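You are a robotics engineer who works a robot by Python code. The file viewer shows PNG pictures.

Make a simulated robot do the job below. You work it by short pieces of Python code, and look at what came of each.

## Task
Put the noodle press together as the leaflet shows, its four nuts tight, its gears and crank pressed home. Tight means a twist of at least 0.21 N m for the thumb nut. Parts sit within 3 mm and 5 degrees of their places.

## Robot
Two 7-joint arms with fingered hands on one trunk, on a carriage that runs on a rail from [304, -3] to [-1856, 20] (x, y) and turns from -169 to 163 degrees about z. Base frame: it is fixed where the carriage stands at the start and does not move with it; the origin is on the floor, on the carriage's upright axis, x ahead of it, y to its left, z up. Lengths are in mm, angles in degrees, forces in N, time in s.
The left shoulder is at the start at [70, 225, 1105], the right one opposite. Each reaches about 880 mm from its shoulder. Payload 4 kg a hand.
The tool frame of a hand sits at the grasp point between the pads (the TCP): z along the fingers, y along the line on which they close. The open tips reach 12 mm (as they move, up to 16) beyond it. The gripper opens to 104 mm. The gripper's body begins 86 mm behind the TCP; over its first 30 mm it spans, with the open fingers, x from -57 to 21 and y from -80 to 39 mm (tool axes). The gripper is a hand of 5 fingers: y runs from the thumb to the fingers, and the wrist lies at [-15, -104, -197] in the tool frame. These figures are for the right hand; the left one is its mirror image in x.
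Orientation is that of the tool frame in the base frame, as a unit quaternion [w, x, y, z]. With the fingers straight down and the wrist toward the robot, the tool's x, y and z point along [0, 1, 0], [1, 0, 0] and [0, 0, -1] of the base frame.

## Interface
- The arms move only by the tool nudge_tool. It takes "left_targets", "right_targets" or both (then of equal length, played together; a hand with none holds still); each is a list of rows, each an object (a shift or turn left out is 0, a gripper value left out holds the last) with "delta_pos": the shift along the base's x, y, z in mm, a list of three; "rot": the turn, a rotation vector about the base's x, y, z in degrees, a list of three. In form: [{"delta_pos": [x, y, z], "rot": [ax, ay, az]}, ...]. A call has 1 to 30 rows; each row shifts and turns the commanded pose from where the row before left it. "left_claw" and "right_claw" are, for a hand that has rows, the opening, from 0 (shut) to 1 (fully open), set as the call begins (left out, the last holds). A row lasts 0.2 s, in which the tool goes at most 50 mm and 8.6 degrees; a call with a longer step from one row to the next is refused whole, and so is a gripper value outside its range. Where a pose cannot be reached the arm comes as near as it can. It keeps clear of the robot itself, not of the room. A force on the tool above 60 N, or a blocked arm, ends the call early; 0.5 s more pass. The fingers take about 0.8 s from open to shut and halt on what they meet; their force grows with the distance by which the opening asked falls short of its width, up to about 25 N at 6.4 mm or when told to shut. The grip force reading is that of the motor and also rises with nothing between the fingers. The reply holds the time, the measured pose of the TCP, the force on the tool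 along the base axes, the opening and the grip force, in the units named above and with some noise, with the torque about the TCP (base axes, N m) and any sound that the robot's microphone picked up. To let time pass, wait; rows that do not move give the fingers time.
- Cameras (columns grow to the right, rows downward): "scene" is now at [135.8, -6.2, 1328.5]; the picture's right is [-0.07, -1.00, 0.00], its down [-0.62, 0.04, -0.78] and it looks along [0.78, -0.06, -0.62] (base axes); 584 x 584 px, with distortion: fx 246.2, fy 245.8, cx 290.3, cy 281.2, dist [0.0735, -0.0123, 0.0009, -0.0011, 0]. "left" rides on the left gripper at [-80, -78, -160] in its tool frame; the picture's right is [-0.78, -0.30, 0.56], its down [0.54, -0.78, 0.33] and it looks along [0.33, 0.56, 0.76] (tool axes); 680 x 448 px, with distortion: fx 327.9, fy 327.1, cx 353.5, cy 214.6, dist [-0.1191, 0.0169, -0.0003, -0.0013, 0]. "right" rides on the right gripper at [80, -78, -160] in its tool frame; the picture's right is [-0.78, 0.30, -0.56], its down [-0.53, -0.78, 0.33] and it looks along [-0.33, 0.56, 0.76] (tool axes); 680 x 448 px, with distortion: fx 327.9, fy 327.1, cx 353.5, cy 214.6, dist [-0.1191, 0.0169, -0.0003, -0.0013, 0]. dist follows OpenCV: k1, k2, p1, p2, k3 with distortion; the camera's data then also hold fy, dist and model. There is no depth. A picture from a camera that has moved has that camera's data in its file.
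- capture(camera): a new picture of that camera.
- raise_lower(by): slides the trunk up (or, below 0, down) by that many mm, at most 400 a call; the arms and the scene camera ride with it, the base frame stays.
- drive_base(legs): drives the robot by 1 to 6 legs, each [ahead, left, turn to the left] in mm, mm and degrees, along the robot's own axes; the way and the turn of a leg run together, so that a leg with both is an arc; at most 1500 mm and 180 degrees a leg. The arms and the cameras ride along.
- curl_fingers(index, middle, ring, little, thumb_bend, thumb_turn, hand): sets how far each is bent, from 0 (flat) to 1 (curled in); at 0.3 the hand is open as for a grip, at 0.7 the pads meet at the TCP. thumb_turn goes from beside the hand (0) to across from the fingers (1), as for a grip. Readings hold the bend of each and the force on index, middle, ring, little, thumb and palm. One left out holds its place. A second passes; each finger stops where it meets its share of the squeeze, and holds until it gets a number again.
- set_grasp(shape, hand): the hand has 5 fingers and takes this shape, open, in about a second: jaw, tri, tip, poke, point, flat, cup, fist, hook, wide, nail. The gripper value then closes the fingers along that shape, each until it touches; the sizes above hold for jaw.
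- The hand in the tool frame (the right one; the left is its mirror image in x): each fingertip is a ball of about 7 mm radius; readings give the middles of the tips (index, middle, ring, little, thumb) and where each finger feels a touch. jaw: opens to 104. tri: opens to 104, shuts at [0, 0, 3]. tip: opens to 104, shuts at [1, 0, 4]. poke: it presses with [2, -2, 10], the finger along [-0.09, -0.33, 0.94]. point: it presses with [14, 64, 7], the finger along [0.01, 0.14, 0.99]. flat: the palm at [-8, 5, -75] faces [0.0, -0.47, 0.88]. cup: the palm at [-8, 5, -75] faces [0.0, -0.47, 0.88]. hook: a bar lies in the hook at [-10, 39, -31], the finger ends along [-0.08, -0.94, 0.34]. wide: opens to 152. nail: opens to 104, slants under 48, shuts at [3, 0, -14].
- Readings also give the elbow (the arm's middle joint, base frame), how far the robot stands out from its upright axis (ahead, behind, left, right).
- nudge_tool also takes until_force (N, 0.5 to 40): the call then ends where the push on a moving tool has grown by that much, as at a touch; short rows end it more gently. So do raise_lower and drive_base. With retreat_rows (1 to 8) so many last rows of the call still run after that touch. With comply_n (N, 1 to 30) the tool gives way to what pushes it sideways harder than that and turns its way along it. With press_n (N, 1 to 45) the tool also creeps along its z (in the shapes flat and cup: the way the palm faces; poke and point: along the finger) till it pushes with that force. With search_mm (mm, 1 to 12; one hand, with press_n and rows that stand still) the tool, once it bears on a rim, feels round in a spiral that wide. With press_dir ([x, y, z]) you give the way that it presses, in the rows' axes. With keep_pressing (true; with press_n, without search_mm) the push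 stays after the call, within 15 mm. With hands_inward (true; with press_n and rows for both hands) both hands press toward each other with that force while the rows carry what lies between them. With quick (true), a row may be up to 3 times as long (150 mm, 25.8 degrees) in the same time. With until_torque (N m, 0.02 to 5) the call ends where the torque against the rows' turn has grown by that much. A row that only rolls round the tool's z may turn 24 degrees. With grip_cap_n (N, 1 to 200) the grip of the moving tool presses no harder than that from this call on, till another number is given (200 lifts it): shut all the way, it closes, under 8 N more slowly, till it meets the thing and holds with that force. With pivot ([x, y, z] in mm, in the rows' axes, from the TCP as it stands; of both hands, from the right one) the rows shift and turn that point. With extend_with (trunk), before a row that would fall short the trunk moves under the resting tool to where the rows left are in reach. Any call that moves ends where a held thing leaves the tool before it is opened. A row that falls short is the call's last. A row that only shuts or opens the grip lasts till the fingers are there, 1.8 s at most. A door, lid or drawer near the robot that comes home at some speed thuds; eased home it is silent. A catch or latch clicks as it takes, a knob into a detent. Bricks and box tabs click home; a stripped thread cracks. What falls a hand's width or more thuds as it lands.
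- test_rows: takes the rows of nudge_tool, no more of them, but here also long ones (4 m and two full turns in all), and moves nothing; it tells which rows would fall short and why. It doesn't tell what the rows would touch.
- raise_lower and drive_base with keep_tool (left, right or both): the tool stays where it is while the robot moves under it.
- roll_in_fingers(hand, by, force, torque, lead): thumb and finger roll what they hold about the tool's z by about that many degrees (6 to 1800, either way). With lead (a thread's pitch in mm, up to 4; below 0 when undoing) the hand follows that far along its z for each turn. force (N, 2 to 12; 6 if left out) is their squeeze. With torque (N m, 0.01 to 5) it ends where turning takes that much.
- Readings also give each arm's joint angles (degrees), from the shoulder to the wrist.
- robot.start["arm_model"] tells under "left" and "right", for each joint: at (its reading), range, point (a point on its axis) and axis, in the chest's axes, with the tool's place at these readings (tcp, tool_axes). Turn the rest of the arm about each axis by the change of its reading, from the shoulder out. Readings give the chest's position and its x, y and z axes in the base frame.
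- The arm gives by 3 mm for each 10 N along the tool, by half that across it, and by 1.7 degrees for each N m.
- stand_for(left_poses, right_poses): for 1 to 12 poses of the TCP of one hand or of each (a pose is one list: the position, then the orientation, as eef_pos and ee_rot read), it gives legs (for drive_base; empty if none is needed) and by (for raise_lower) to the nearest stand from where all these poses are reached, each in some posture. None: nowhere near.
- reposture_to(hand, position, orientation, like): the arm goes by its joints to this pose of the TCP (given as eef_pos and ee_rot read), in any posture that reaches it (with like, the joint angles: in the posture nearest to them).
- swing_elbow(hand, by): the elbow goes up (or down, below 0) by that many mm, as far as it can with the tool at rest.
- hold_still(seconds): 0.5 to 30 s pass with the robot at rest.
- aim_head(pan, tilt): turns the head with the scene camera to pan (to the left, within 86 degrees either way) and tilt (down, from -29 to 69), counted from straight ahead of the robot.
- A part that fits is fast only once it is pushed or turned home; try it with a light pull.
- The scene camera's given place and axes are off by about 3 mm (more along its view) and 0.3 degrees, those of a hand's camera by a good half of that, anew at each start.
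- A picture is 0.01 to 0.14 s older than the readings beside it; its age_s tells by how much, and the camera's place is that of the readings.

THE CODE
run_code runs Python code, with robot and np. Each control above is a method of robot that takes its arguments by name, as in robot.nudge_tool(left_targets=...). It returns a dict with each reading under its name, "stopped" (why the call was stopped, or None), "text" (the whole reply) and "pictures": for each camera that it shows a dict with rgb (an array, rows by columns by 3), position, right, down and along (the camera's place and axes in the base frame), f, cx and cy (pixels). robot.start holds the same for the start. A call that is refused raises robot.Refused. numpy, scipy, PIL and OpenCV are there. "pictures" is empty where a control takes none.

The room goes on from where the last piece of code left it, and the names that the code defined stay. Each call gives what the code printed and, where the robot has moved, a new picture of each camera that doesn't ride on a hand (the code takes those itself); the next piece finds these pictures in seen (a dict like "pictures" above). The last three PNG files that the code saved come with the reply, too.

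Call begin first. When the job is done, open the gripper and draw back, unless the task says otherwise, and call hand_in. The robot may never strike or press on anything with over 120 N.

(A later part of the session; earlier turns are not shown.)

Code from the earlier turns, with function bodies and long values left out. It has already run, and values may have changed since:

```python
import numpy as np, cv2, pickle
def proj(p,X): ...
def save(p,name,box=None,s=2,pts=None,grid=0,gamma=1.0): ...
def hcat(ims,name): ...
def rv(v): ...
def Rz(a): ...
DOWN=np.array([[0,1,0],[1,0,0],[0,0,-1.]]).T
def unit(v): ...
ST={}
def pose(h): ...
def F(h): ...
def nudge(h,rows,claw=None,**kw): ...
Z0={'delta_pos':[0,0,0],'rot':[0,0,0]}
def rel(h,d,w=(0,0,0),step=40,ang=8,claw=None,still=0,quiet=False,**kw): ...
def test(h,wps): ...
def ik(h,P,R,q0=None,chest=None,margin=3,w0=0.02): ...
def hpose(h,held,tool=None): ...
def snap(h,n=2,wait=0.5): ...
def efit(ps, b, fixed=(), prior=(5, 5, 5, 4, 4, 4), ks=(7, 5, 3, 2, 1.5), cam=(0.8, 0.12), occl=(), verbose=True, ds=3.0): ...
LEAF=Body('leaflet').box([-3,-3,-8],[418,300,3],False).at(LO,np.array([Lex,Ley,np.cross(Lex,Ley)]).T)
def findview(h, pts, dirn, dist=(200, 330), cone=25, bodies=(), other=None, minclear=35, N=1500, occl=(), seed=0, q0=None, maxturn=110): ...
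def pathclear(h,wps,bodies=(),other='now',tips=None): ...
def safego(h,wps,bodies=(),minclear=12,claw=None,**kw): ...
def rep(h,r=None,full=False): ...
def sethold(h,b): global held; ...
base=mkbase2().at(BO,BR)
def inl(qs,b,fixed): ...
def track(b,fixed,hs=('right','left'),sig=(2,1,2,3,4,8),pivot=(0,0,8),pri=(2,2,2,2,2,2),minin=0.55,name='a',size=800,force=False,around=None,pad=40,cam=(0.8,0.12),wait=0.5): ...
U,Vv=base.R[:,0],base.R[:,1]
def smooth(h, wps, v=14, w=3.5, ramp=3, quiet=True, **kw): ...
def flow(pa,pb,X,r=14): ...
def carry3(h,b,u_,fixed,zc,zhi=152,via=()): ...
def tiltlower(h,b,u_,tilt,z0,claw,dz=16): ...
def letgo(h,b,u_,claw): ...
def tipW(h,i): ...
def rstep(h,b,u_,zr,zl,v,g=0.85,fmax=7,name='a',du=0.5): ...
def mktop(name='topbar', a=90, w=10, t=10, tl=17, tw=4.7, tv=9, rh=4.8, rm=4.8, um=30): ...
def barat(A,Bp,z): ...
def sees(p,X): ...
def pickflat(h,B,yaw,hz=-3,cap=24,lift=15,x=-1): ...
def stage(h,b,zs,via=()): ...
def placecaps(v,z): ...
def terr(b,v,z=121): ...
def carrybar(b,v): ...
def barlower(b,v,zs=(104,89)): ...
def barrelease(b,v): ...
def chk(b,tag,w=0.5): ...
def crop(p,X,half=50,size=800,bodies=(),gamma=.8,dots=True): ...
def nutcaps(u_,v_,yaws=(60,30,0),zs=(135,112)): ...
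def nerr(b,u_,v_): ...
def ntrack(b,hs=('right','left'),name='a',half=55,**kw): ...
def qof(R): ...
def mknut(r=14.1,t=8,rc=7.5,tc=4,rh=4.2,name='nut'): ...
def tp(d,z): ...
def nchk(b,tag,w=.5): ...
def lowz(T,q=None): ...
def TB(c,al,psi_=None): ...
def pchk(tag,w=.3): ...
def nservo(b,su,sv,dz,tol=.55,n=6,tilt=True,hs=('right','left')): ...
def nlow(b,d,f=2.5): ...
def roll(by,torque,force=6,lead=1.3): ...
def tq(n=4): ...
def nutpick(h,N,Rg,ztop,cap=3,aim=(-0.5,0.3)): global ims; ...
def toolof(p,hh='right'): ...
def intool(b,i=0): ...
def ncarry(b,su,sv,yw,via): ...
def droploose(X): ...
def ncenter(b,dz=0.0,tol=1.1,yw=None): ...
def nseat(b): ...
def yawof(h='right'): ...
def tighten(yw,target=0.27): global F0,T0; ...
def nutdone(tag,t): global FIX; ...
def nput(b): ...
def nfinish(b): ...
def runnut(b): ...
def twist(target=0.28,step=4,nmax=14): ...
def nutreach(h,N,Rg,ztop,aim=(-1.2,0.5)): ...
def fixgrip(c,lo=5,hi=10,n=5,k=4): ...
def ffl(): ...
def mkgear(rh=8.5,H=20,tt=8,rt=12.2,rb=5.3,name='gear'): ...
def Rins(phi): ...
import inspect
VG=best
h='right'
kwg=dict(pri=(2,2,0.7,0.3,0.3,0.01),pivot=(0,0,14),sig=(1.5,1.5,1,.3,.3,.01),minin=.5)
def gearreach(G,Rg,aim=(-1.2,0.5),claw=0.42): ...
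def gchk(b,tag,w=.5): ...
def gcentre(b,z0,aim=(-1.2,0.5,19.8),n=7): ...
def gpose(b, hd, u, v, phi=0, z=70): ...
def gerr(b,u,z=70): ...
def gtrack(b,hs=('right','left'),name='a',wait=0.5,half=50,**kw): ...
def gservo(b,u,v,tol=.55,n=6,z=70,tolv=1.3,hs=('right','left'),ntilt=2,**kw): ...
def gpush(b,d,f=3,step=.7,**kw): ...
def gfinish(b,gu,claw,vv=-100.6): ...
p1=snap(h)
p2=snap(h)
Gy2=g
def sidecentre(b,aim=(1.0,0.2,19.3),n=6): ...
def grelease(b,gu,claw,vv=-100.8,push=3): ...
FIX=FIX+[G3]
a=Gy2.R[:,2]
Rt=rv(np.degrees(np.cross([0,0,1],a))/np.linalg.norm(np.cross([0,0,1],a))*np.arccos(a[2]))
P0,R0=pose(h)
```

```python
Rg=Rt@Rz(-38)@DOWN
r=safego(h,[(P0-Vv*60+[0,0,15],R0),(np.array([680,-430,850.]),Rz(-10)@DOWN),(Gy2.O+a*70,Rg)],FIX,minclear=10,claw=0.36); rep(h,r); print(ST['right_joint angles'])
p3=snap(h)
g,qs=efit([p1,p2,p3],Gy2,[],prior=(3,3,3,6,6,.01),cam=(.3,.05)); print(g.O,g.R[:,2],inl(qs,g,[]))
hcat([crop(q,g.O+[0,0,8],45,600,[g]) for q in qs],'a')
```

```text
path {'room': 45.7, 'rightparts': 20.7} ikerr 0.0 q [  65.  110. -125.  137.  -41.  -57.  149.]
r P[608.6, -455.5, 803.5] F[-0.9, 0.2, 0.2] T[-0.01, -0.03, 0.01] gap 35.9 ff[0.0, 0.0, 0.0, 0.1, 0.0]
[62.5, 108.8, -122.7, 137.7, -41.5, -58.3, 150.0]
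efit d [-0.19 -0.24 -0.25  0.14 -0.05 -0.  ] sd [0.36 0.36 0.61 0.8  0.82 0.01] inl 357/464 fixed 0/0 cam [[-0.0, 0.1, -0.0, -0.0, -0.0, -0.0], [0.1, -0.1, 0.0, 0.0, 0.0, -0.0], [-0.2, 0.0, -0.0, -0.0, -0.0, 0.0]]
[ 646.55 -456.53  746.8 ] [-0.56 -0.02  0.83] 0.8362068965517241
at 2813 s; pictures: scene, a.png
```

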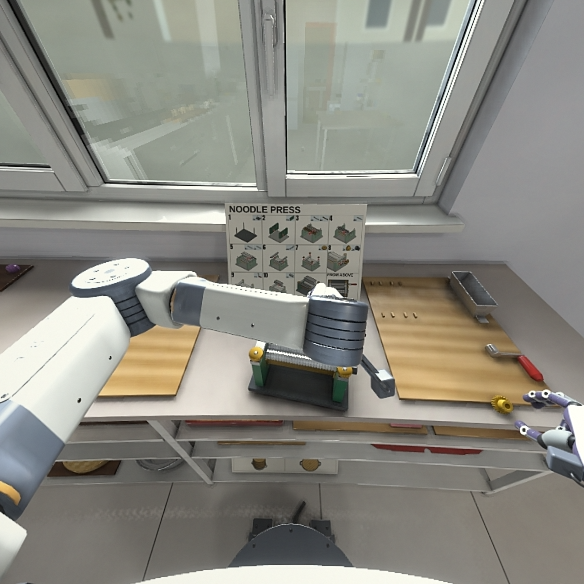

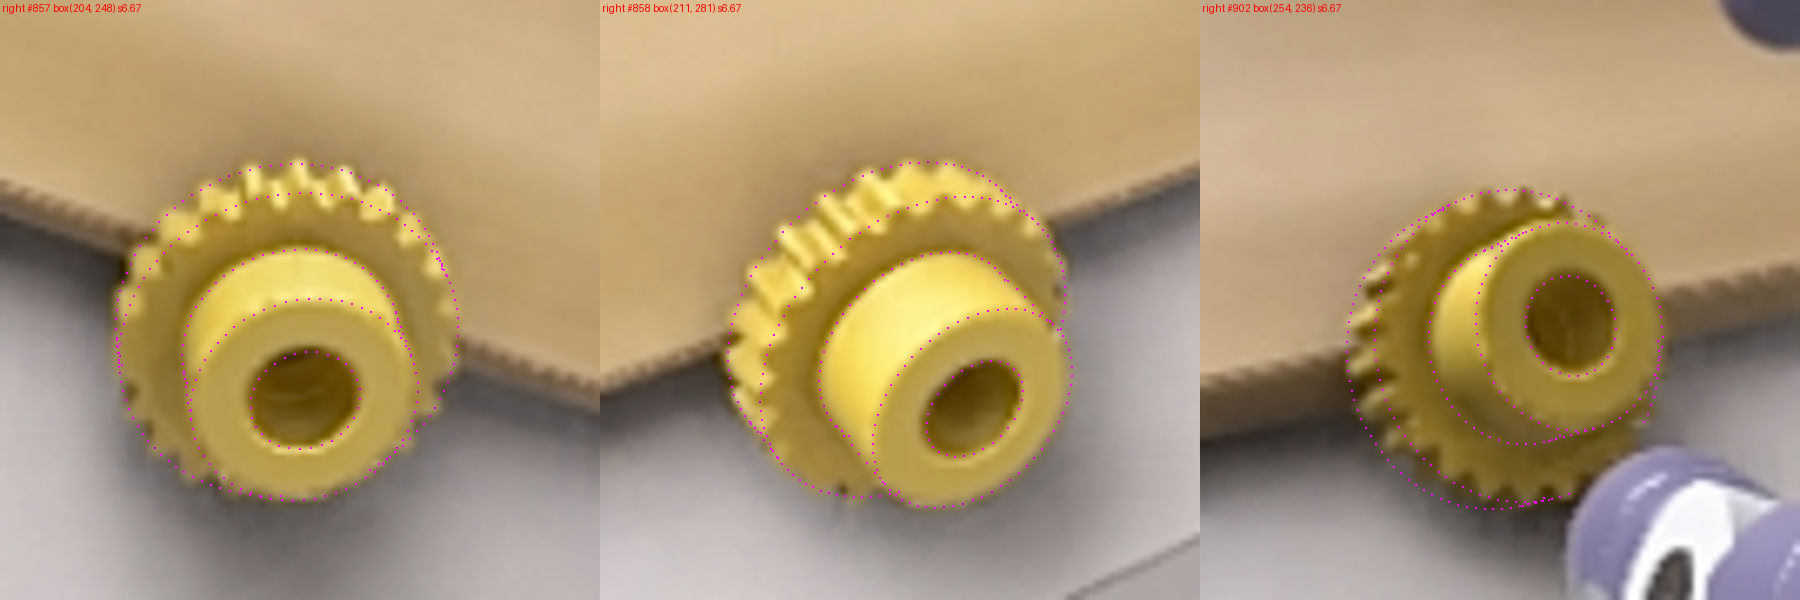

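```python
Gy2=g; b=g
def axcentre(G,aim=(0.5,0.5,20.2),n=8):
    b=G
    for i in range(n):
        b0=G.at(b.O-G.R[:,2]*((b.O-G.O)@G.R[:,2]),G.R)
        b=track(b0,[],hs=(h,),name=None,**kwg); e=intool(b)-aim; print('off',np.round(e,1),'%.2f'%b.score,np.round(F(h),1))
        if b.score<.5: break
        if abs(e[0])<1.0 and abs(e[1])<1.5 and abs(e[2])<1: b.ok=True; return b
        d=e*[.55,.55,.75]
        if e[2]>25: d=np.array([e[0]*.8,e[1]*.8,e[2]-15])
        elif e[2]>9: d=np.array([e[0]*.7,e[1]*.7,e[2]-5])
        r=rel(h,pose(h)[1]@d,step=4 if e[2]>25 else 1.5,quiet=True,until_force=3)
        if r['stopped']: break
    b.ok=False; return b
b=axcentre(Gy2); print(b.ok,pose(h)[0],ST['right_finger forces'])
hcat([crop(b.qs[0],b.O+b.R[:,2]*14,90,800,[b],gamma=.7)],'a')
```

```text
off [-2.4  3.2 50.3] 0.79 [-0.3  0.3 -0.5]
off [ 0.8 -1.5 14.1] 0.79 [0.8 0.  0.2]
off [-0.2 -0.2  5.5] 0.86 [ 0.3  0.9 -0.3]
off [-0.4 -0.7  0. ] 0.85 [0.4 0.6 0.2]
True [ 636.9 -457.7  763.6] [0.1, 0.0, 0.1, 0.0, 0.1, 0.0]
at 2820 s; pictures: scene, a.png
```

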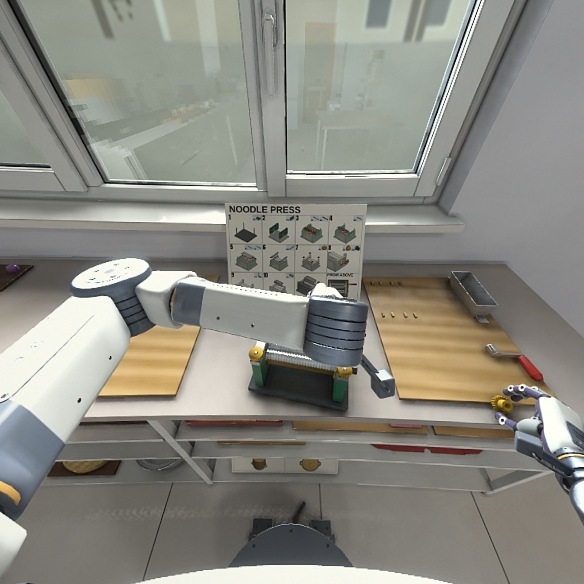

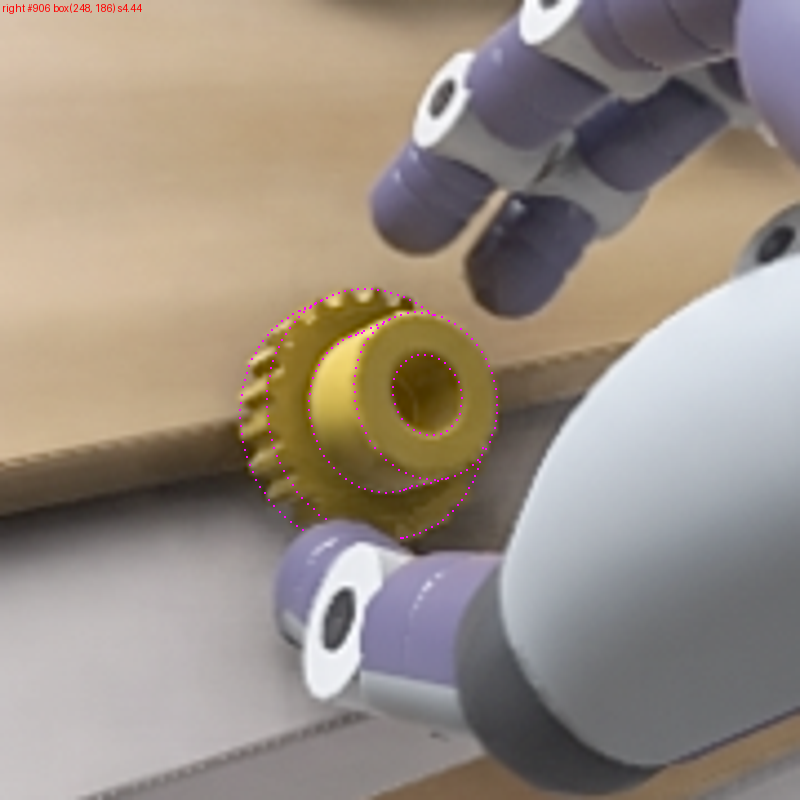

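```python
r=nudge(h,[Z0]*5,claw=0,grip_cap_n=13); rep(h,r)
ims=[]
b=gchk(b,'closed',0)
assert b.score>.6 and min([ST[h+'_finger forces'][i] for i in (0,1,4)])>1.5
hd=sethold(h,b); r=rel(h,[0,0,14],step=3,quiet=True); r=rel(h,[45,0,6],step=6,quiet=True); rep(h,r)
b=gchk(b.at(*hpose(h,hd)),'lifted',0)
print(ST['right_fingertips'])
hcat(ims,'a')
```

```text
r P[637.1, -457.6, 765.2] F[-1.2, 0.9, 2.4] T[-0.07, 0.01, -0.01] gap 15.3 ff[6.2, 5.5, 0.0, 0.0, 10.8]
closed in tool [-0.  -0.1 20.9] tilt [2.1 3. ] 0.82 gap 15.3 ff [6.2, 5.5, 10.8] touch [[5.2, 10.5, 5.4], [-5.6, 14.4, 12.8], [0.2, -12.0, 3.2]]
r P[681.8, -457.9, 786.5] F[0.5, 0.5, 1.0] T[-0.02, 0.0, 0.0] gap 15.5 ff[6.1, 6.9, 0.1, 0.1, 14.1]
lifted in tool [ 0.1  0.3 21.8] tilt [1.1 3.3] 0.80 gap 15.5 ff [6.1, 6.9, 14.1] touch [[6.9, 9.4, 4.4], [-5.0, 14.1, 11.8], [1.2, -11.5, 4.2]]
[[9.1, 12.4, 2.2], [-9.4, 15.8, 4.1], [-26.1, -5.9, -65.4], [-36.7, -5.1, -70.8], [0.8, -16.3, 3.0]]
at 2826 s; pictures: scene, a.png
```

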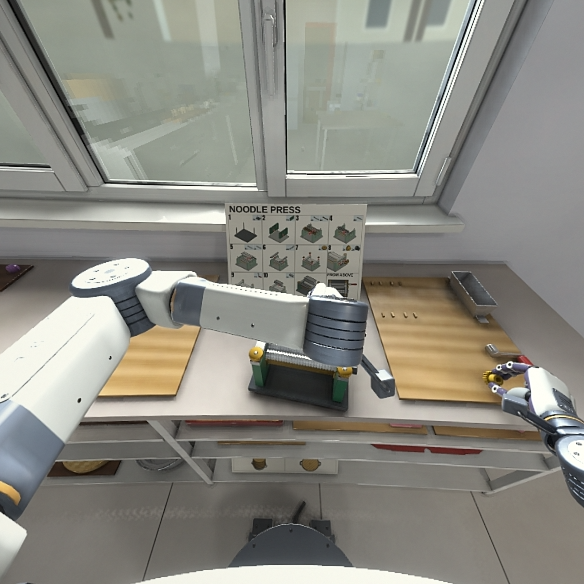

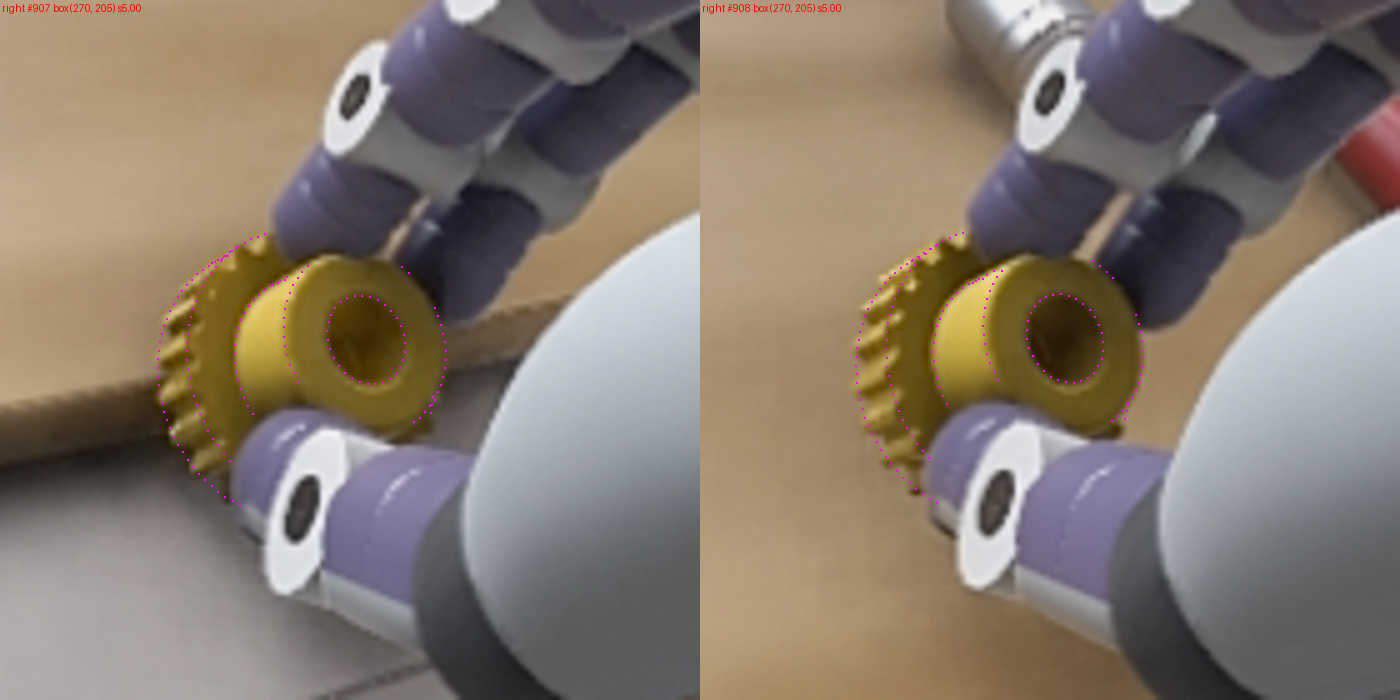

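```python
hd=sethold(h,b); gu=47
P,R=gpose(b,hd,gu,-160)
wps=[(np.array([730,-420,815.]),Rz(-10)@DOWN),(P-Vv*80+[0,0,5],R),(P,R)]
c=pathclear(h,wps,FIX); assert c[1]<1
r=smooth(h,wps,v=16,w=5); rep(h,r)
assert not r['stopped']
VG3=(VG[0]+U*0-Vv*8+[0,0,6],VG[1])
r=safego('left',[VG3],FIX,minclear=20)
b=gtrack(b.at(*hpose(h,hd)),half=55); gerr(b,gu); print(np.round(intool(b),1),ST[h+'_finger_gap'],ST['right_fingertips'],ST['right_joint angles'])
if b.score>.55: b=gservo(b,gu,-145.5,half=50,tol=.8,n=4); print(b.ok)
```

```text
path {'room': 32.8, 'rightparts': -3.2, 'roller2': 28.9, 'roller': 54.9, 'gear1': 52.1} ikerr 0.0 q [ 67.  74. -92. 105. 130. -42. 102.]
r P[753.5, -219.0, 830.6] F[0.8, -0.1, -0.6] T[0.01, -0.02, 0.02] gap 12.9 ff[7.4, 5.0, 0.0, 0.0, 11.7]
path {'roller': 56.9, 'topbarR': 52.2, 'nutRR': 46.1, 'base': 51.9, 'roller2': 56.6} ikerr 0.0 q [  80.    7.  -86.  112.   33. -103.   46.]
gear du 0.63 dz 1.37 v -162.76 tilt u,z [-3.1  1.1] inl 0.82 F(uvz) [-0.8 -0.9  0. ] ff [7.4, 5.0, 11.7]
[ 2.  -0.7 19. ] 12.9 [[8.5, 13.1, 4.6], [-9.6, 13.1, 3.2], [-26.1, -5.9, -65.4], [-36.7, -5.1, -70.8], [1.3, -16.2, 3.2]] [65.6, 74.4, -90.7, 105.1, 129.9, -41.8, 102.8]
gear du -0.48 dz -0.42 v -147.77 tilt u,z [-0.7  1.1] inl 0.79 F(uvz) [-0.6 -0.1 -0.2] ff [7.4, 5.1, 11.7]
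gear du -0.23 dz 0.33 v -145.47 tilt u,z [-0.6 -0.4] inl 0.81 F(uvz) [ 0.   0.5 -1.2] ff [7.4, 5.0, 11.6]
True
at 2841 s; pictures: scene, a.png
```

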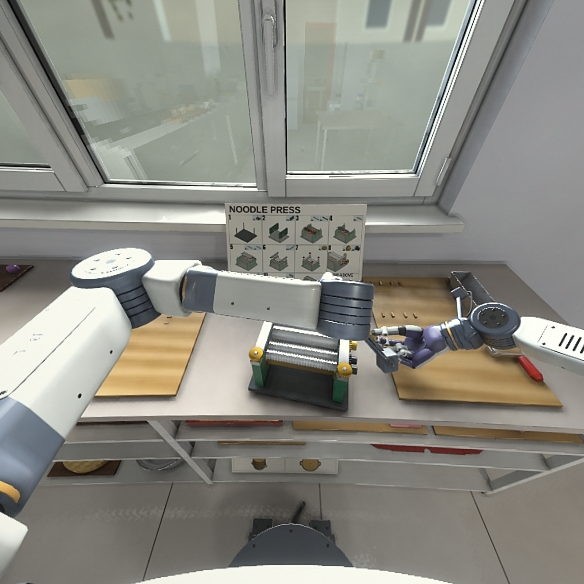

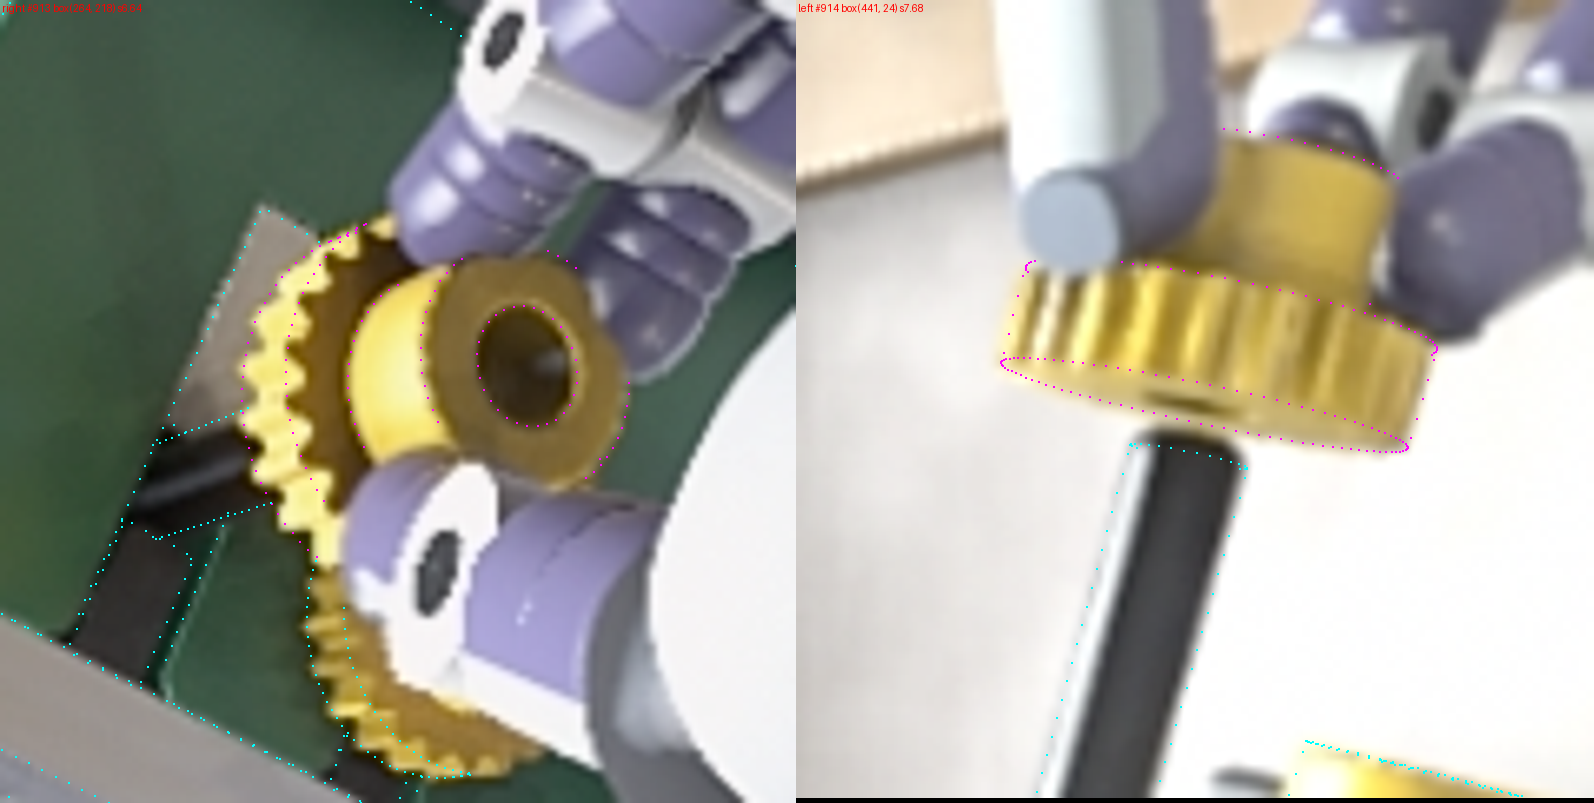

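```python
b,r=gpush(b,11)
if not r['stopped']: b,r=gpush(b,20,step=1)
```

```text
r P[758.8, -197.4, 827.2] F[0.5, -0.3, 0.0] T[-0.01, 0.01, -0.01] gap 12.0 ff[5.7, 5.2, 0.1, 0.0, 11.4]
   STOP=stopped in row 10 (right hand) by asked force :: 
stopped True mean F [ 0.2 -0.8  0.4] heard None None
gear du -0.46 dz -0.90 v -140.45 tilt u,z [-0.7 -0.3] inl 0.75 F(uvz) [-0.3 -1.8  0.8] ff [6.5, 5.2, 11.5]
at 2844 s; pictures: scene, a.png
```

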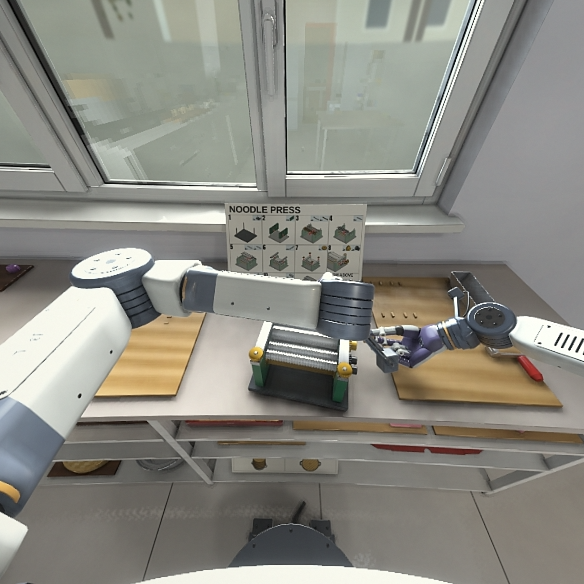

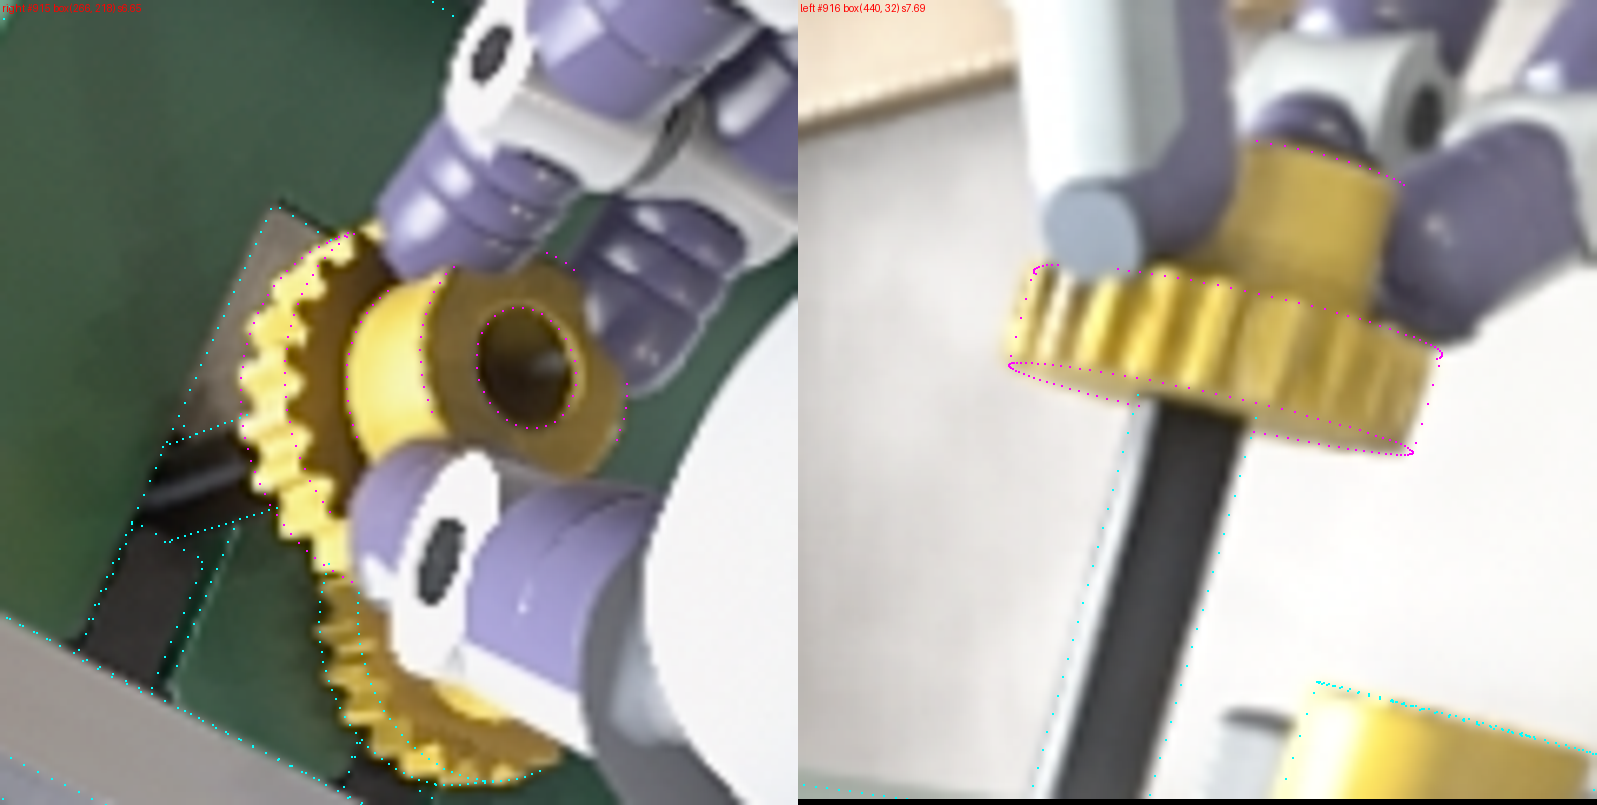

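```python
hd=sethold(h,b); rel(h,base.R@[.4,0,1.2],step=.4,quiet=True,until_force=3)
b=gtrack(b.at(*hpose(h,hd))); e,t=gerr(b,gu)
b,r=gpush(b,8)
```

```text
gear du -0.46 dz 0.69 v -139.99 tilt u,z [-0.5 -0.8] inl 0.75 F(uvz) [ 0.7  0.  -0.3] ff [8.1, 5.5, 11.1]
stopped False mean F [-0.5  0.2  0. ] heard None None
gear du 0.24 dz 0.23 v -131.66 tilt u,z [-1.2 -0.8] inl 0.77 F(uvz) [-0.8 -0.2  0.1] ff [8.0, 5.4, 11.7]
at 2849 s; pictures: scene, a.png
```

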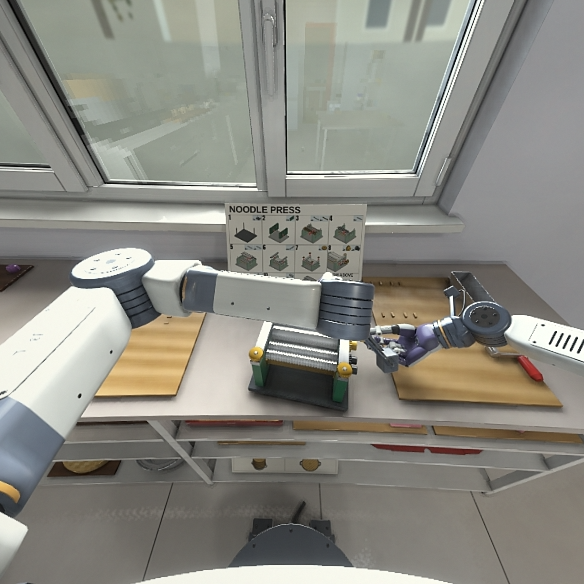

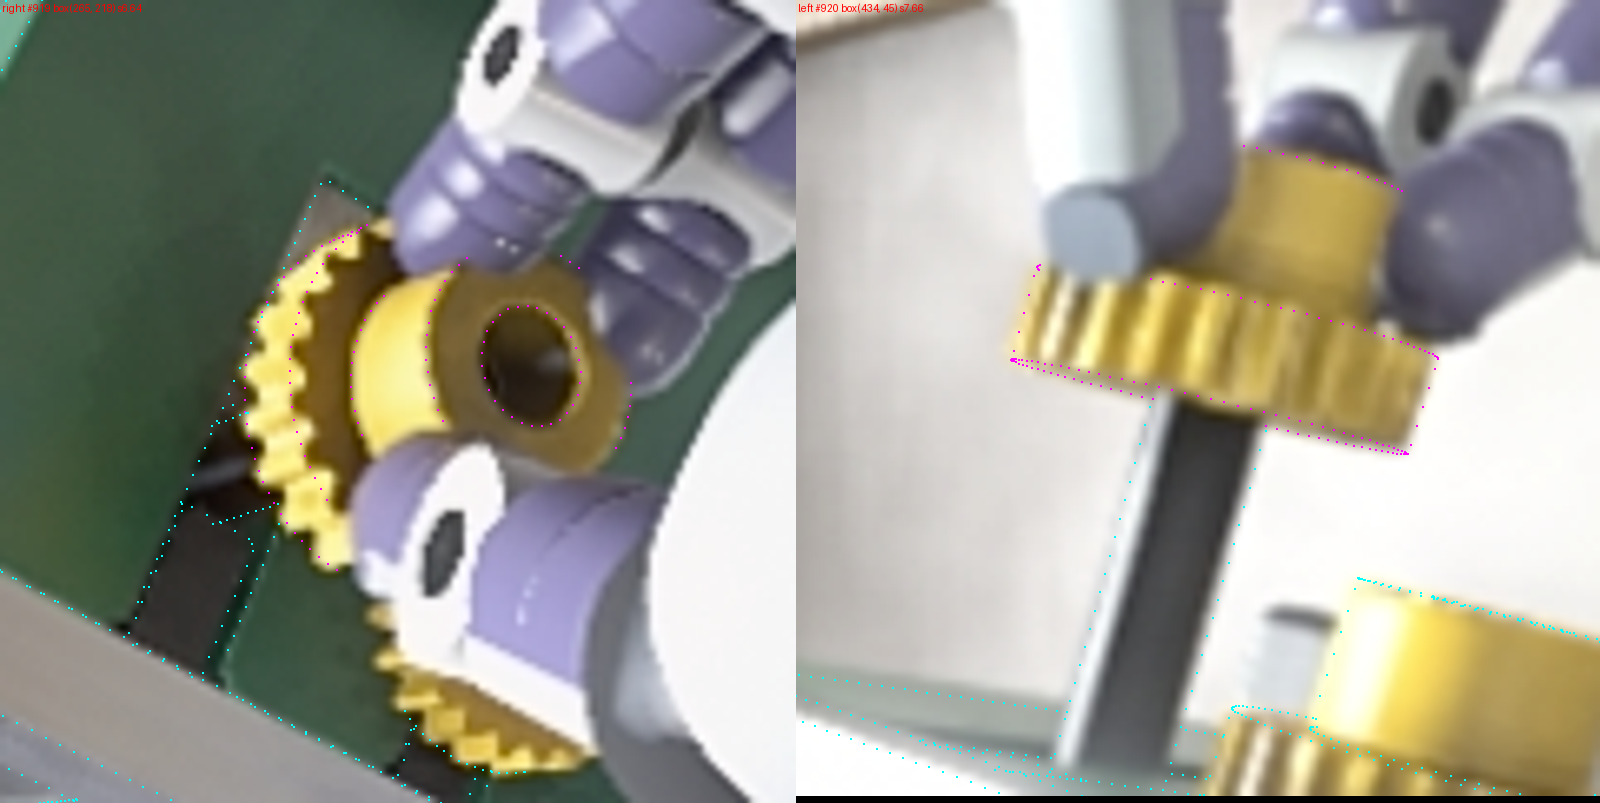

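```python
b,r=gpush(b,19,step=1,f=3.5)
if not r['stopped']: b,r=gpush(b,-98.5-base.L([b.O])[0][1],f=4,minin=0)
```

```text
stopped False mean F [ 0.  -0.  -0.2] heard None None
gear du -0.17 dz 0.66 v -113.71 tilt u,z [ 0.2 -0.5] inl 0.80 F(uvz) [-0.3  0.1 -0.5] ff [7.4, 5.7, 11.7]
r P[765.4, -157.2, 828.7] F[0.4, -0.5, 0.6] T[-0.03, 0.01, 0.0] gap 8.8 ff[5.6, 5.6, 0.0, 0.0, 12.3]
   STOP=stopped in row 22 (right hand) by asked force :: heard: snap
stopped True mean F [-0.1 -0.8 -0.2] heard snap None
gear du -0.56 dz -0.76 v -100.43 tilt u,z [0.4 0.2] inl 0.78 F(uvz) [-1.  -0.5  0.4] ff [5.5, 6.5, 12.3]
at 2859 s; pictures: scene, a.png
```

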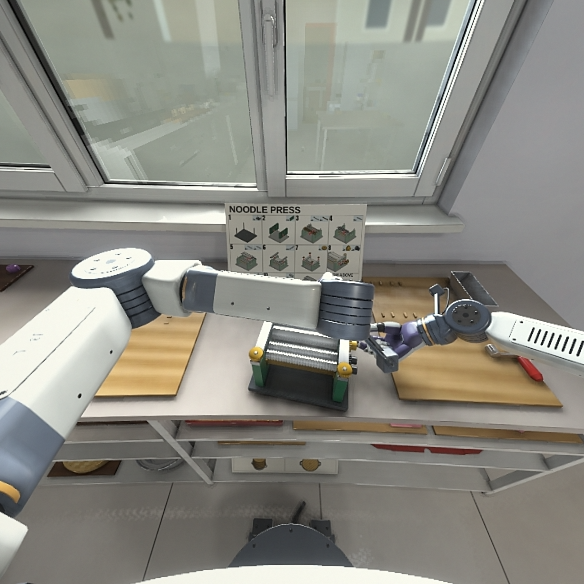

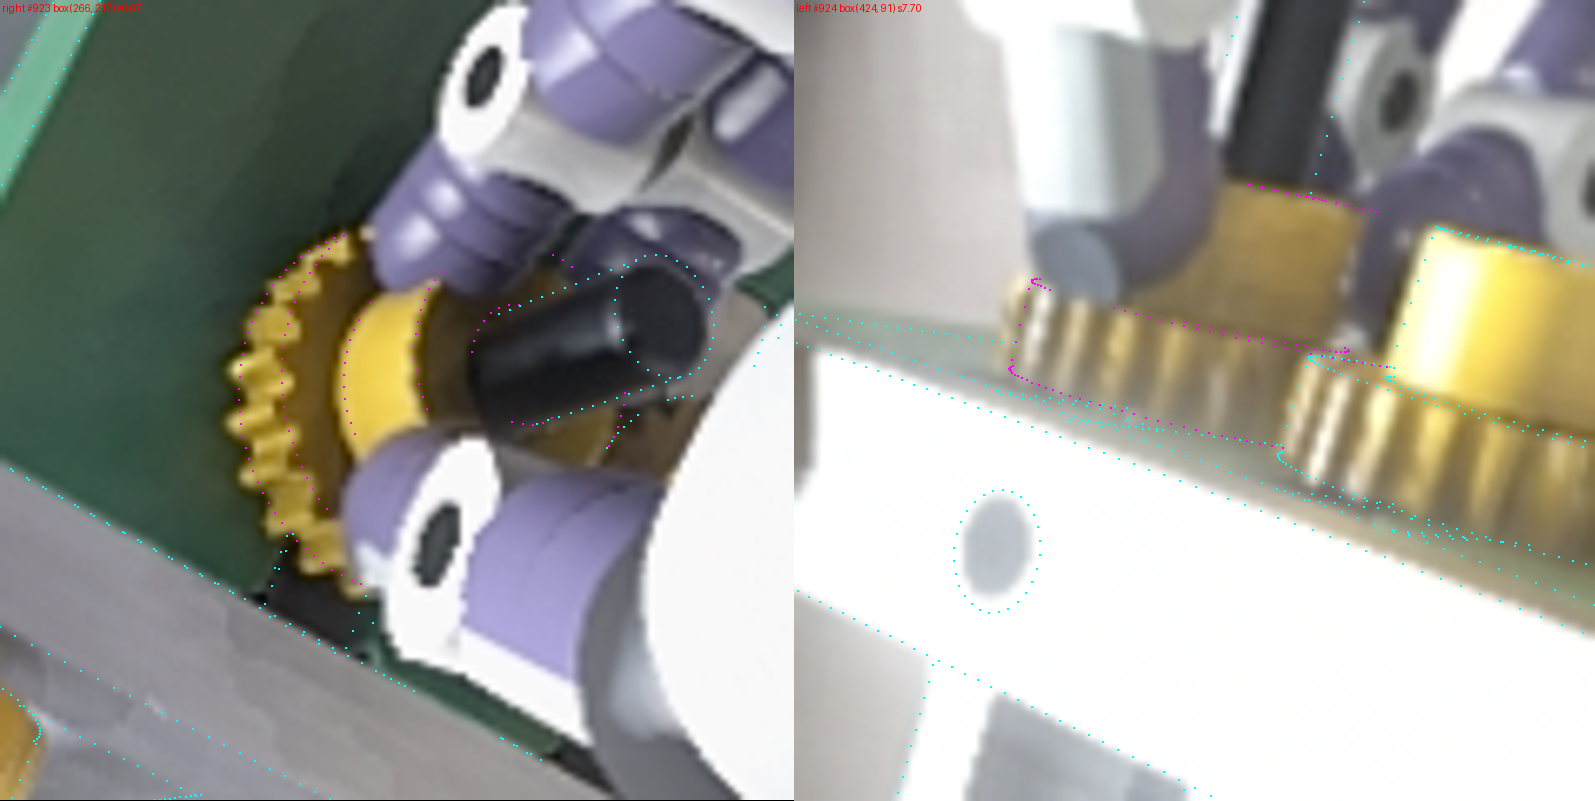

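```python
b=grelease(b,gu,0.33,push=0)
G4=b; G4.name='gear4'; FIX=FIX+[G4]
r=rel(h,-Vv*35,step=10,quiet=True)
p=snap(h); pl=snap('left')
hcat([crop(p,base.W([[0,-110,70]])[0],110,900,[],gamma=.65),crop(pl,base.W([[0,-110,70]])[0],120,900,[],gamma=1)],'a')
```

```text
r P[757.5, -209.1, 830.3] F[0.3, -0.1, 0.0] T[-0.02, 0.01, 0.03] gap 34.5 ff[0.0, 0.0, 0.1, 0.0, 0.0]
heard None
gear du -0.06 dz 0.41 v -100.38 tilt u,z [-0.4 -0.5] inl 0.78 F(uvz) [-0.1  0.3  0.2] ff [0.0, 0.0, 0.0]
at 2866 s; pictures: scene, a.png
```

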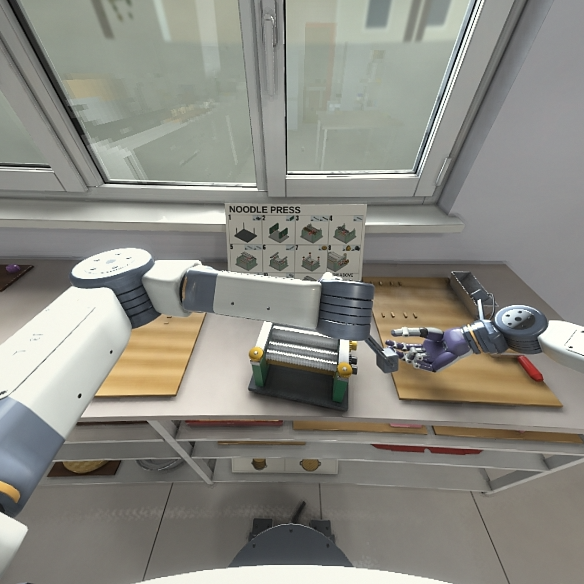

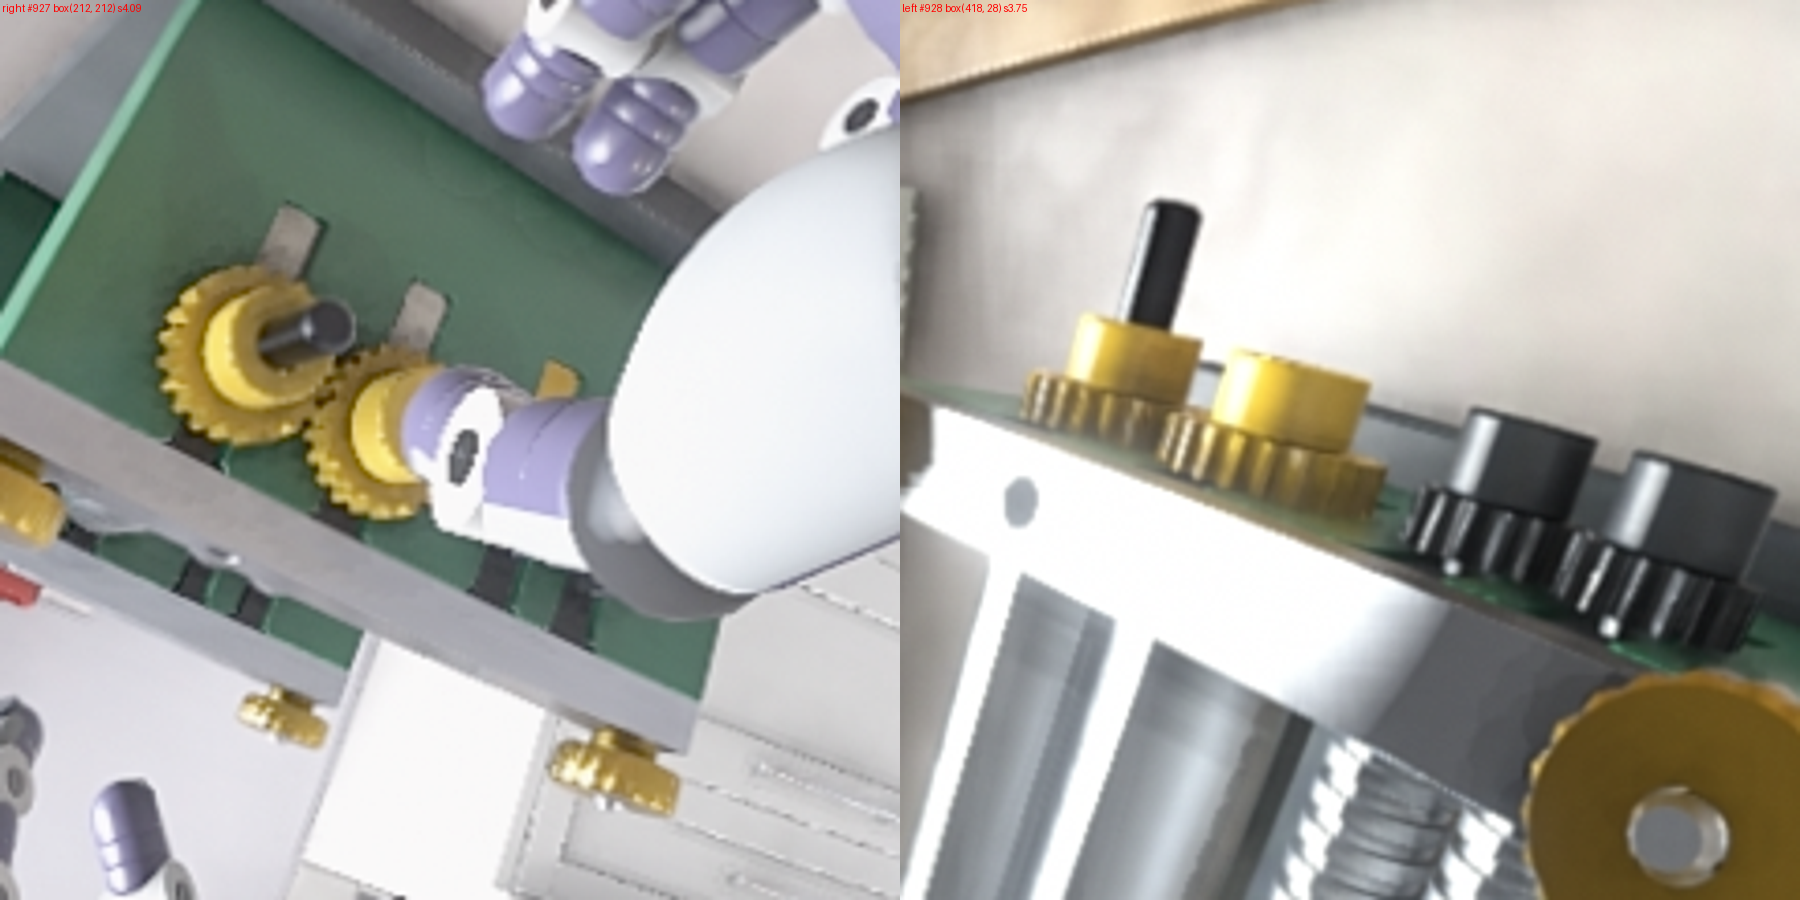

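```python
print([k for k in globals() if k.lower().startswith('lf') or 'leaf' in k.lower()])
tg=np.array([[985,150,790],[985,-190,790],[1030,150,870],[1030,-190,870.]])
o=findview('left',tg[[0,2]]*[1,0,1]+[0,20,0],unit(np.array([-.8,0,.6])),dist=(230,300),cone=15,bodies=FIX,other=None,minclear=35,N=1200,seed=1)
print(pathclear('left',[(pose('left')[0]+[0,0,15],pose('left')[1]),o],FIX))
```

```text
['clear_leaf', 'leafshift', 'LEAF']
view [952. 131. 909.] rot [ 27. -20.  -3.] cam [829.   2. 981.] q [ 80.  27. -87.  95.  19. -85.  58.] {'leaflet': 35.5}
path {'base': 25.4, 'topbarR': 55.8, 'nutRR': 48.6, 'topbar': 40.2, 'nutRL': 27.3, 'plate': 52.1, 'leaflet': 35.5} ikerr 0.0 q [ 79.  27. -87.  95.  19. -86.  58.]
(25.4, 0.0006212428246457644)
at 2866 s; pictures: none, as the robot has not moved
```

```python
r=safego('left',[(pose('left')[0]+[0,0,25],pose('left')[1]),(o[0]+[0,0,10],o[1])],FIX,minclear=20)
pl=snap('left',4)
save(pl,'a',s=2)
print(type(LEAF))
```

```text
path {'base': 35.4, 'topbarR': 59.9, 'nutRR': 52.7, 'nutRL': 36.7, 'topbar': 49.8, 'leaflet': 40.6} ikerr 0.0 q [ 80.  27. -86.  95.  20. -86.  57.]
<class 'Body'>
at 2870 s; pictures: scene, a.png
```

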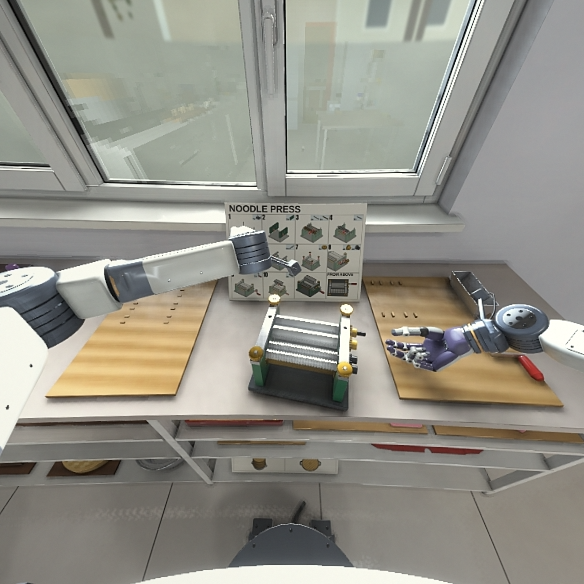

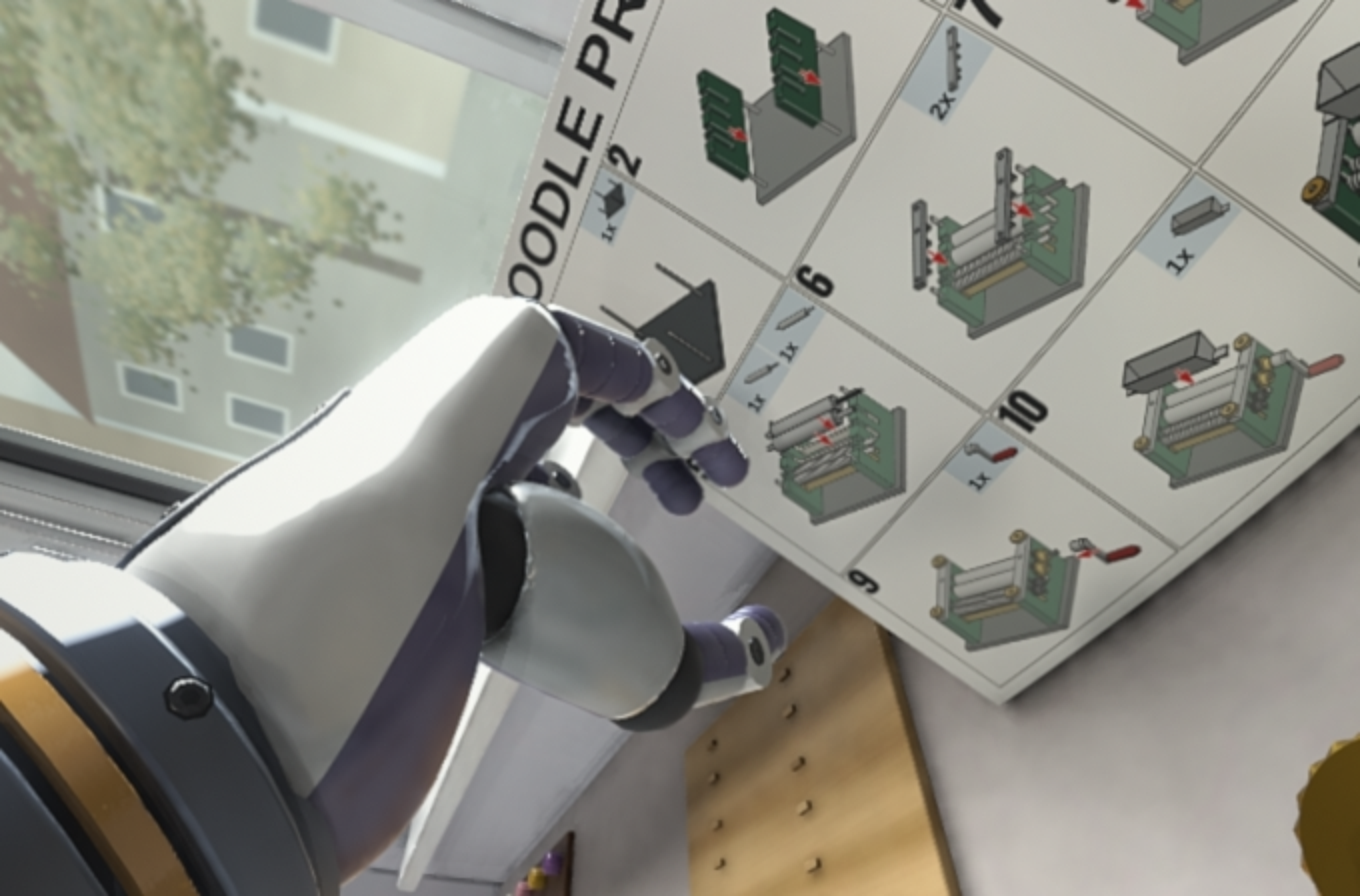

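```python
import cv2
from PIL import Image
r=safego('left',[(pose('left')[0]+[0,-170,8],pose('left')[1])],FIX,minclear=15)
pl2=snap('left',4)
def rect(p,y0,y1,s0,s1,res=4.5):
    ys=np.linspace(y0,y1,int(abs(y1-y0)*res)); ss=np.linspace(s1,s0,int(abs(s1-s0)*res)); Y,S=np.meshgrid(ys,ss)
    d=unit(np.array([155,0,215.])); X=np.stack([945+S*d[0],Y,742+S*d[2]],-1).reshape(-1,3)
    uv=proj(p,X).reshape(Y.shape+(2,)).astype(np.float32)
    im=cv2.remap(np.asarray(p['rgb']).astype(np.uint8),uv[...,0],uv[...,1],cv2.INTER_CUBIC); return Image.fromarray(im)
A=rect(pl,200,-20,0,110,4.3); B=rect(pl2,0,-220,0,110,4.3)
W=Image.new('RGB',(A.width+B.width,A.height)); W.paste(A,(0,0)); W.paste(B,(A.width,0)); W.save('a.png')
rect(pl,200,90,0,90,9).save('b.png'); rect(pl2,0,-220,0,100,8).save('c.png')
```

```text
path {'leaflet': 45.2} ikerr 0.0 q [ 81.   1. -86.  76.  19. -92.  59.]
at 2872 s; pictures: scene, a.png, b.png, c.png
```

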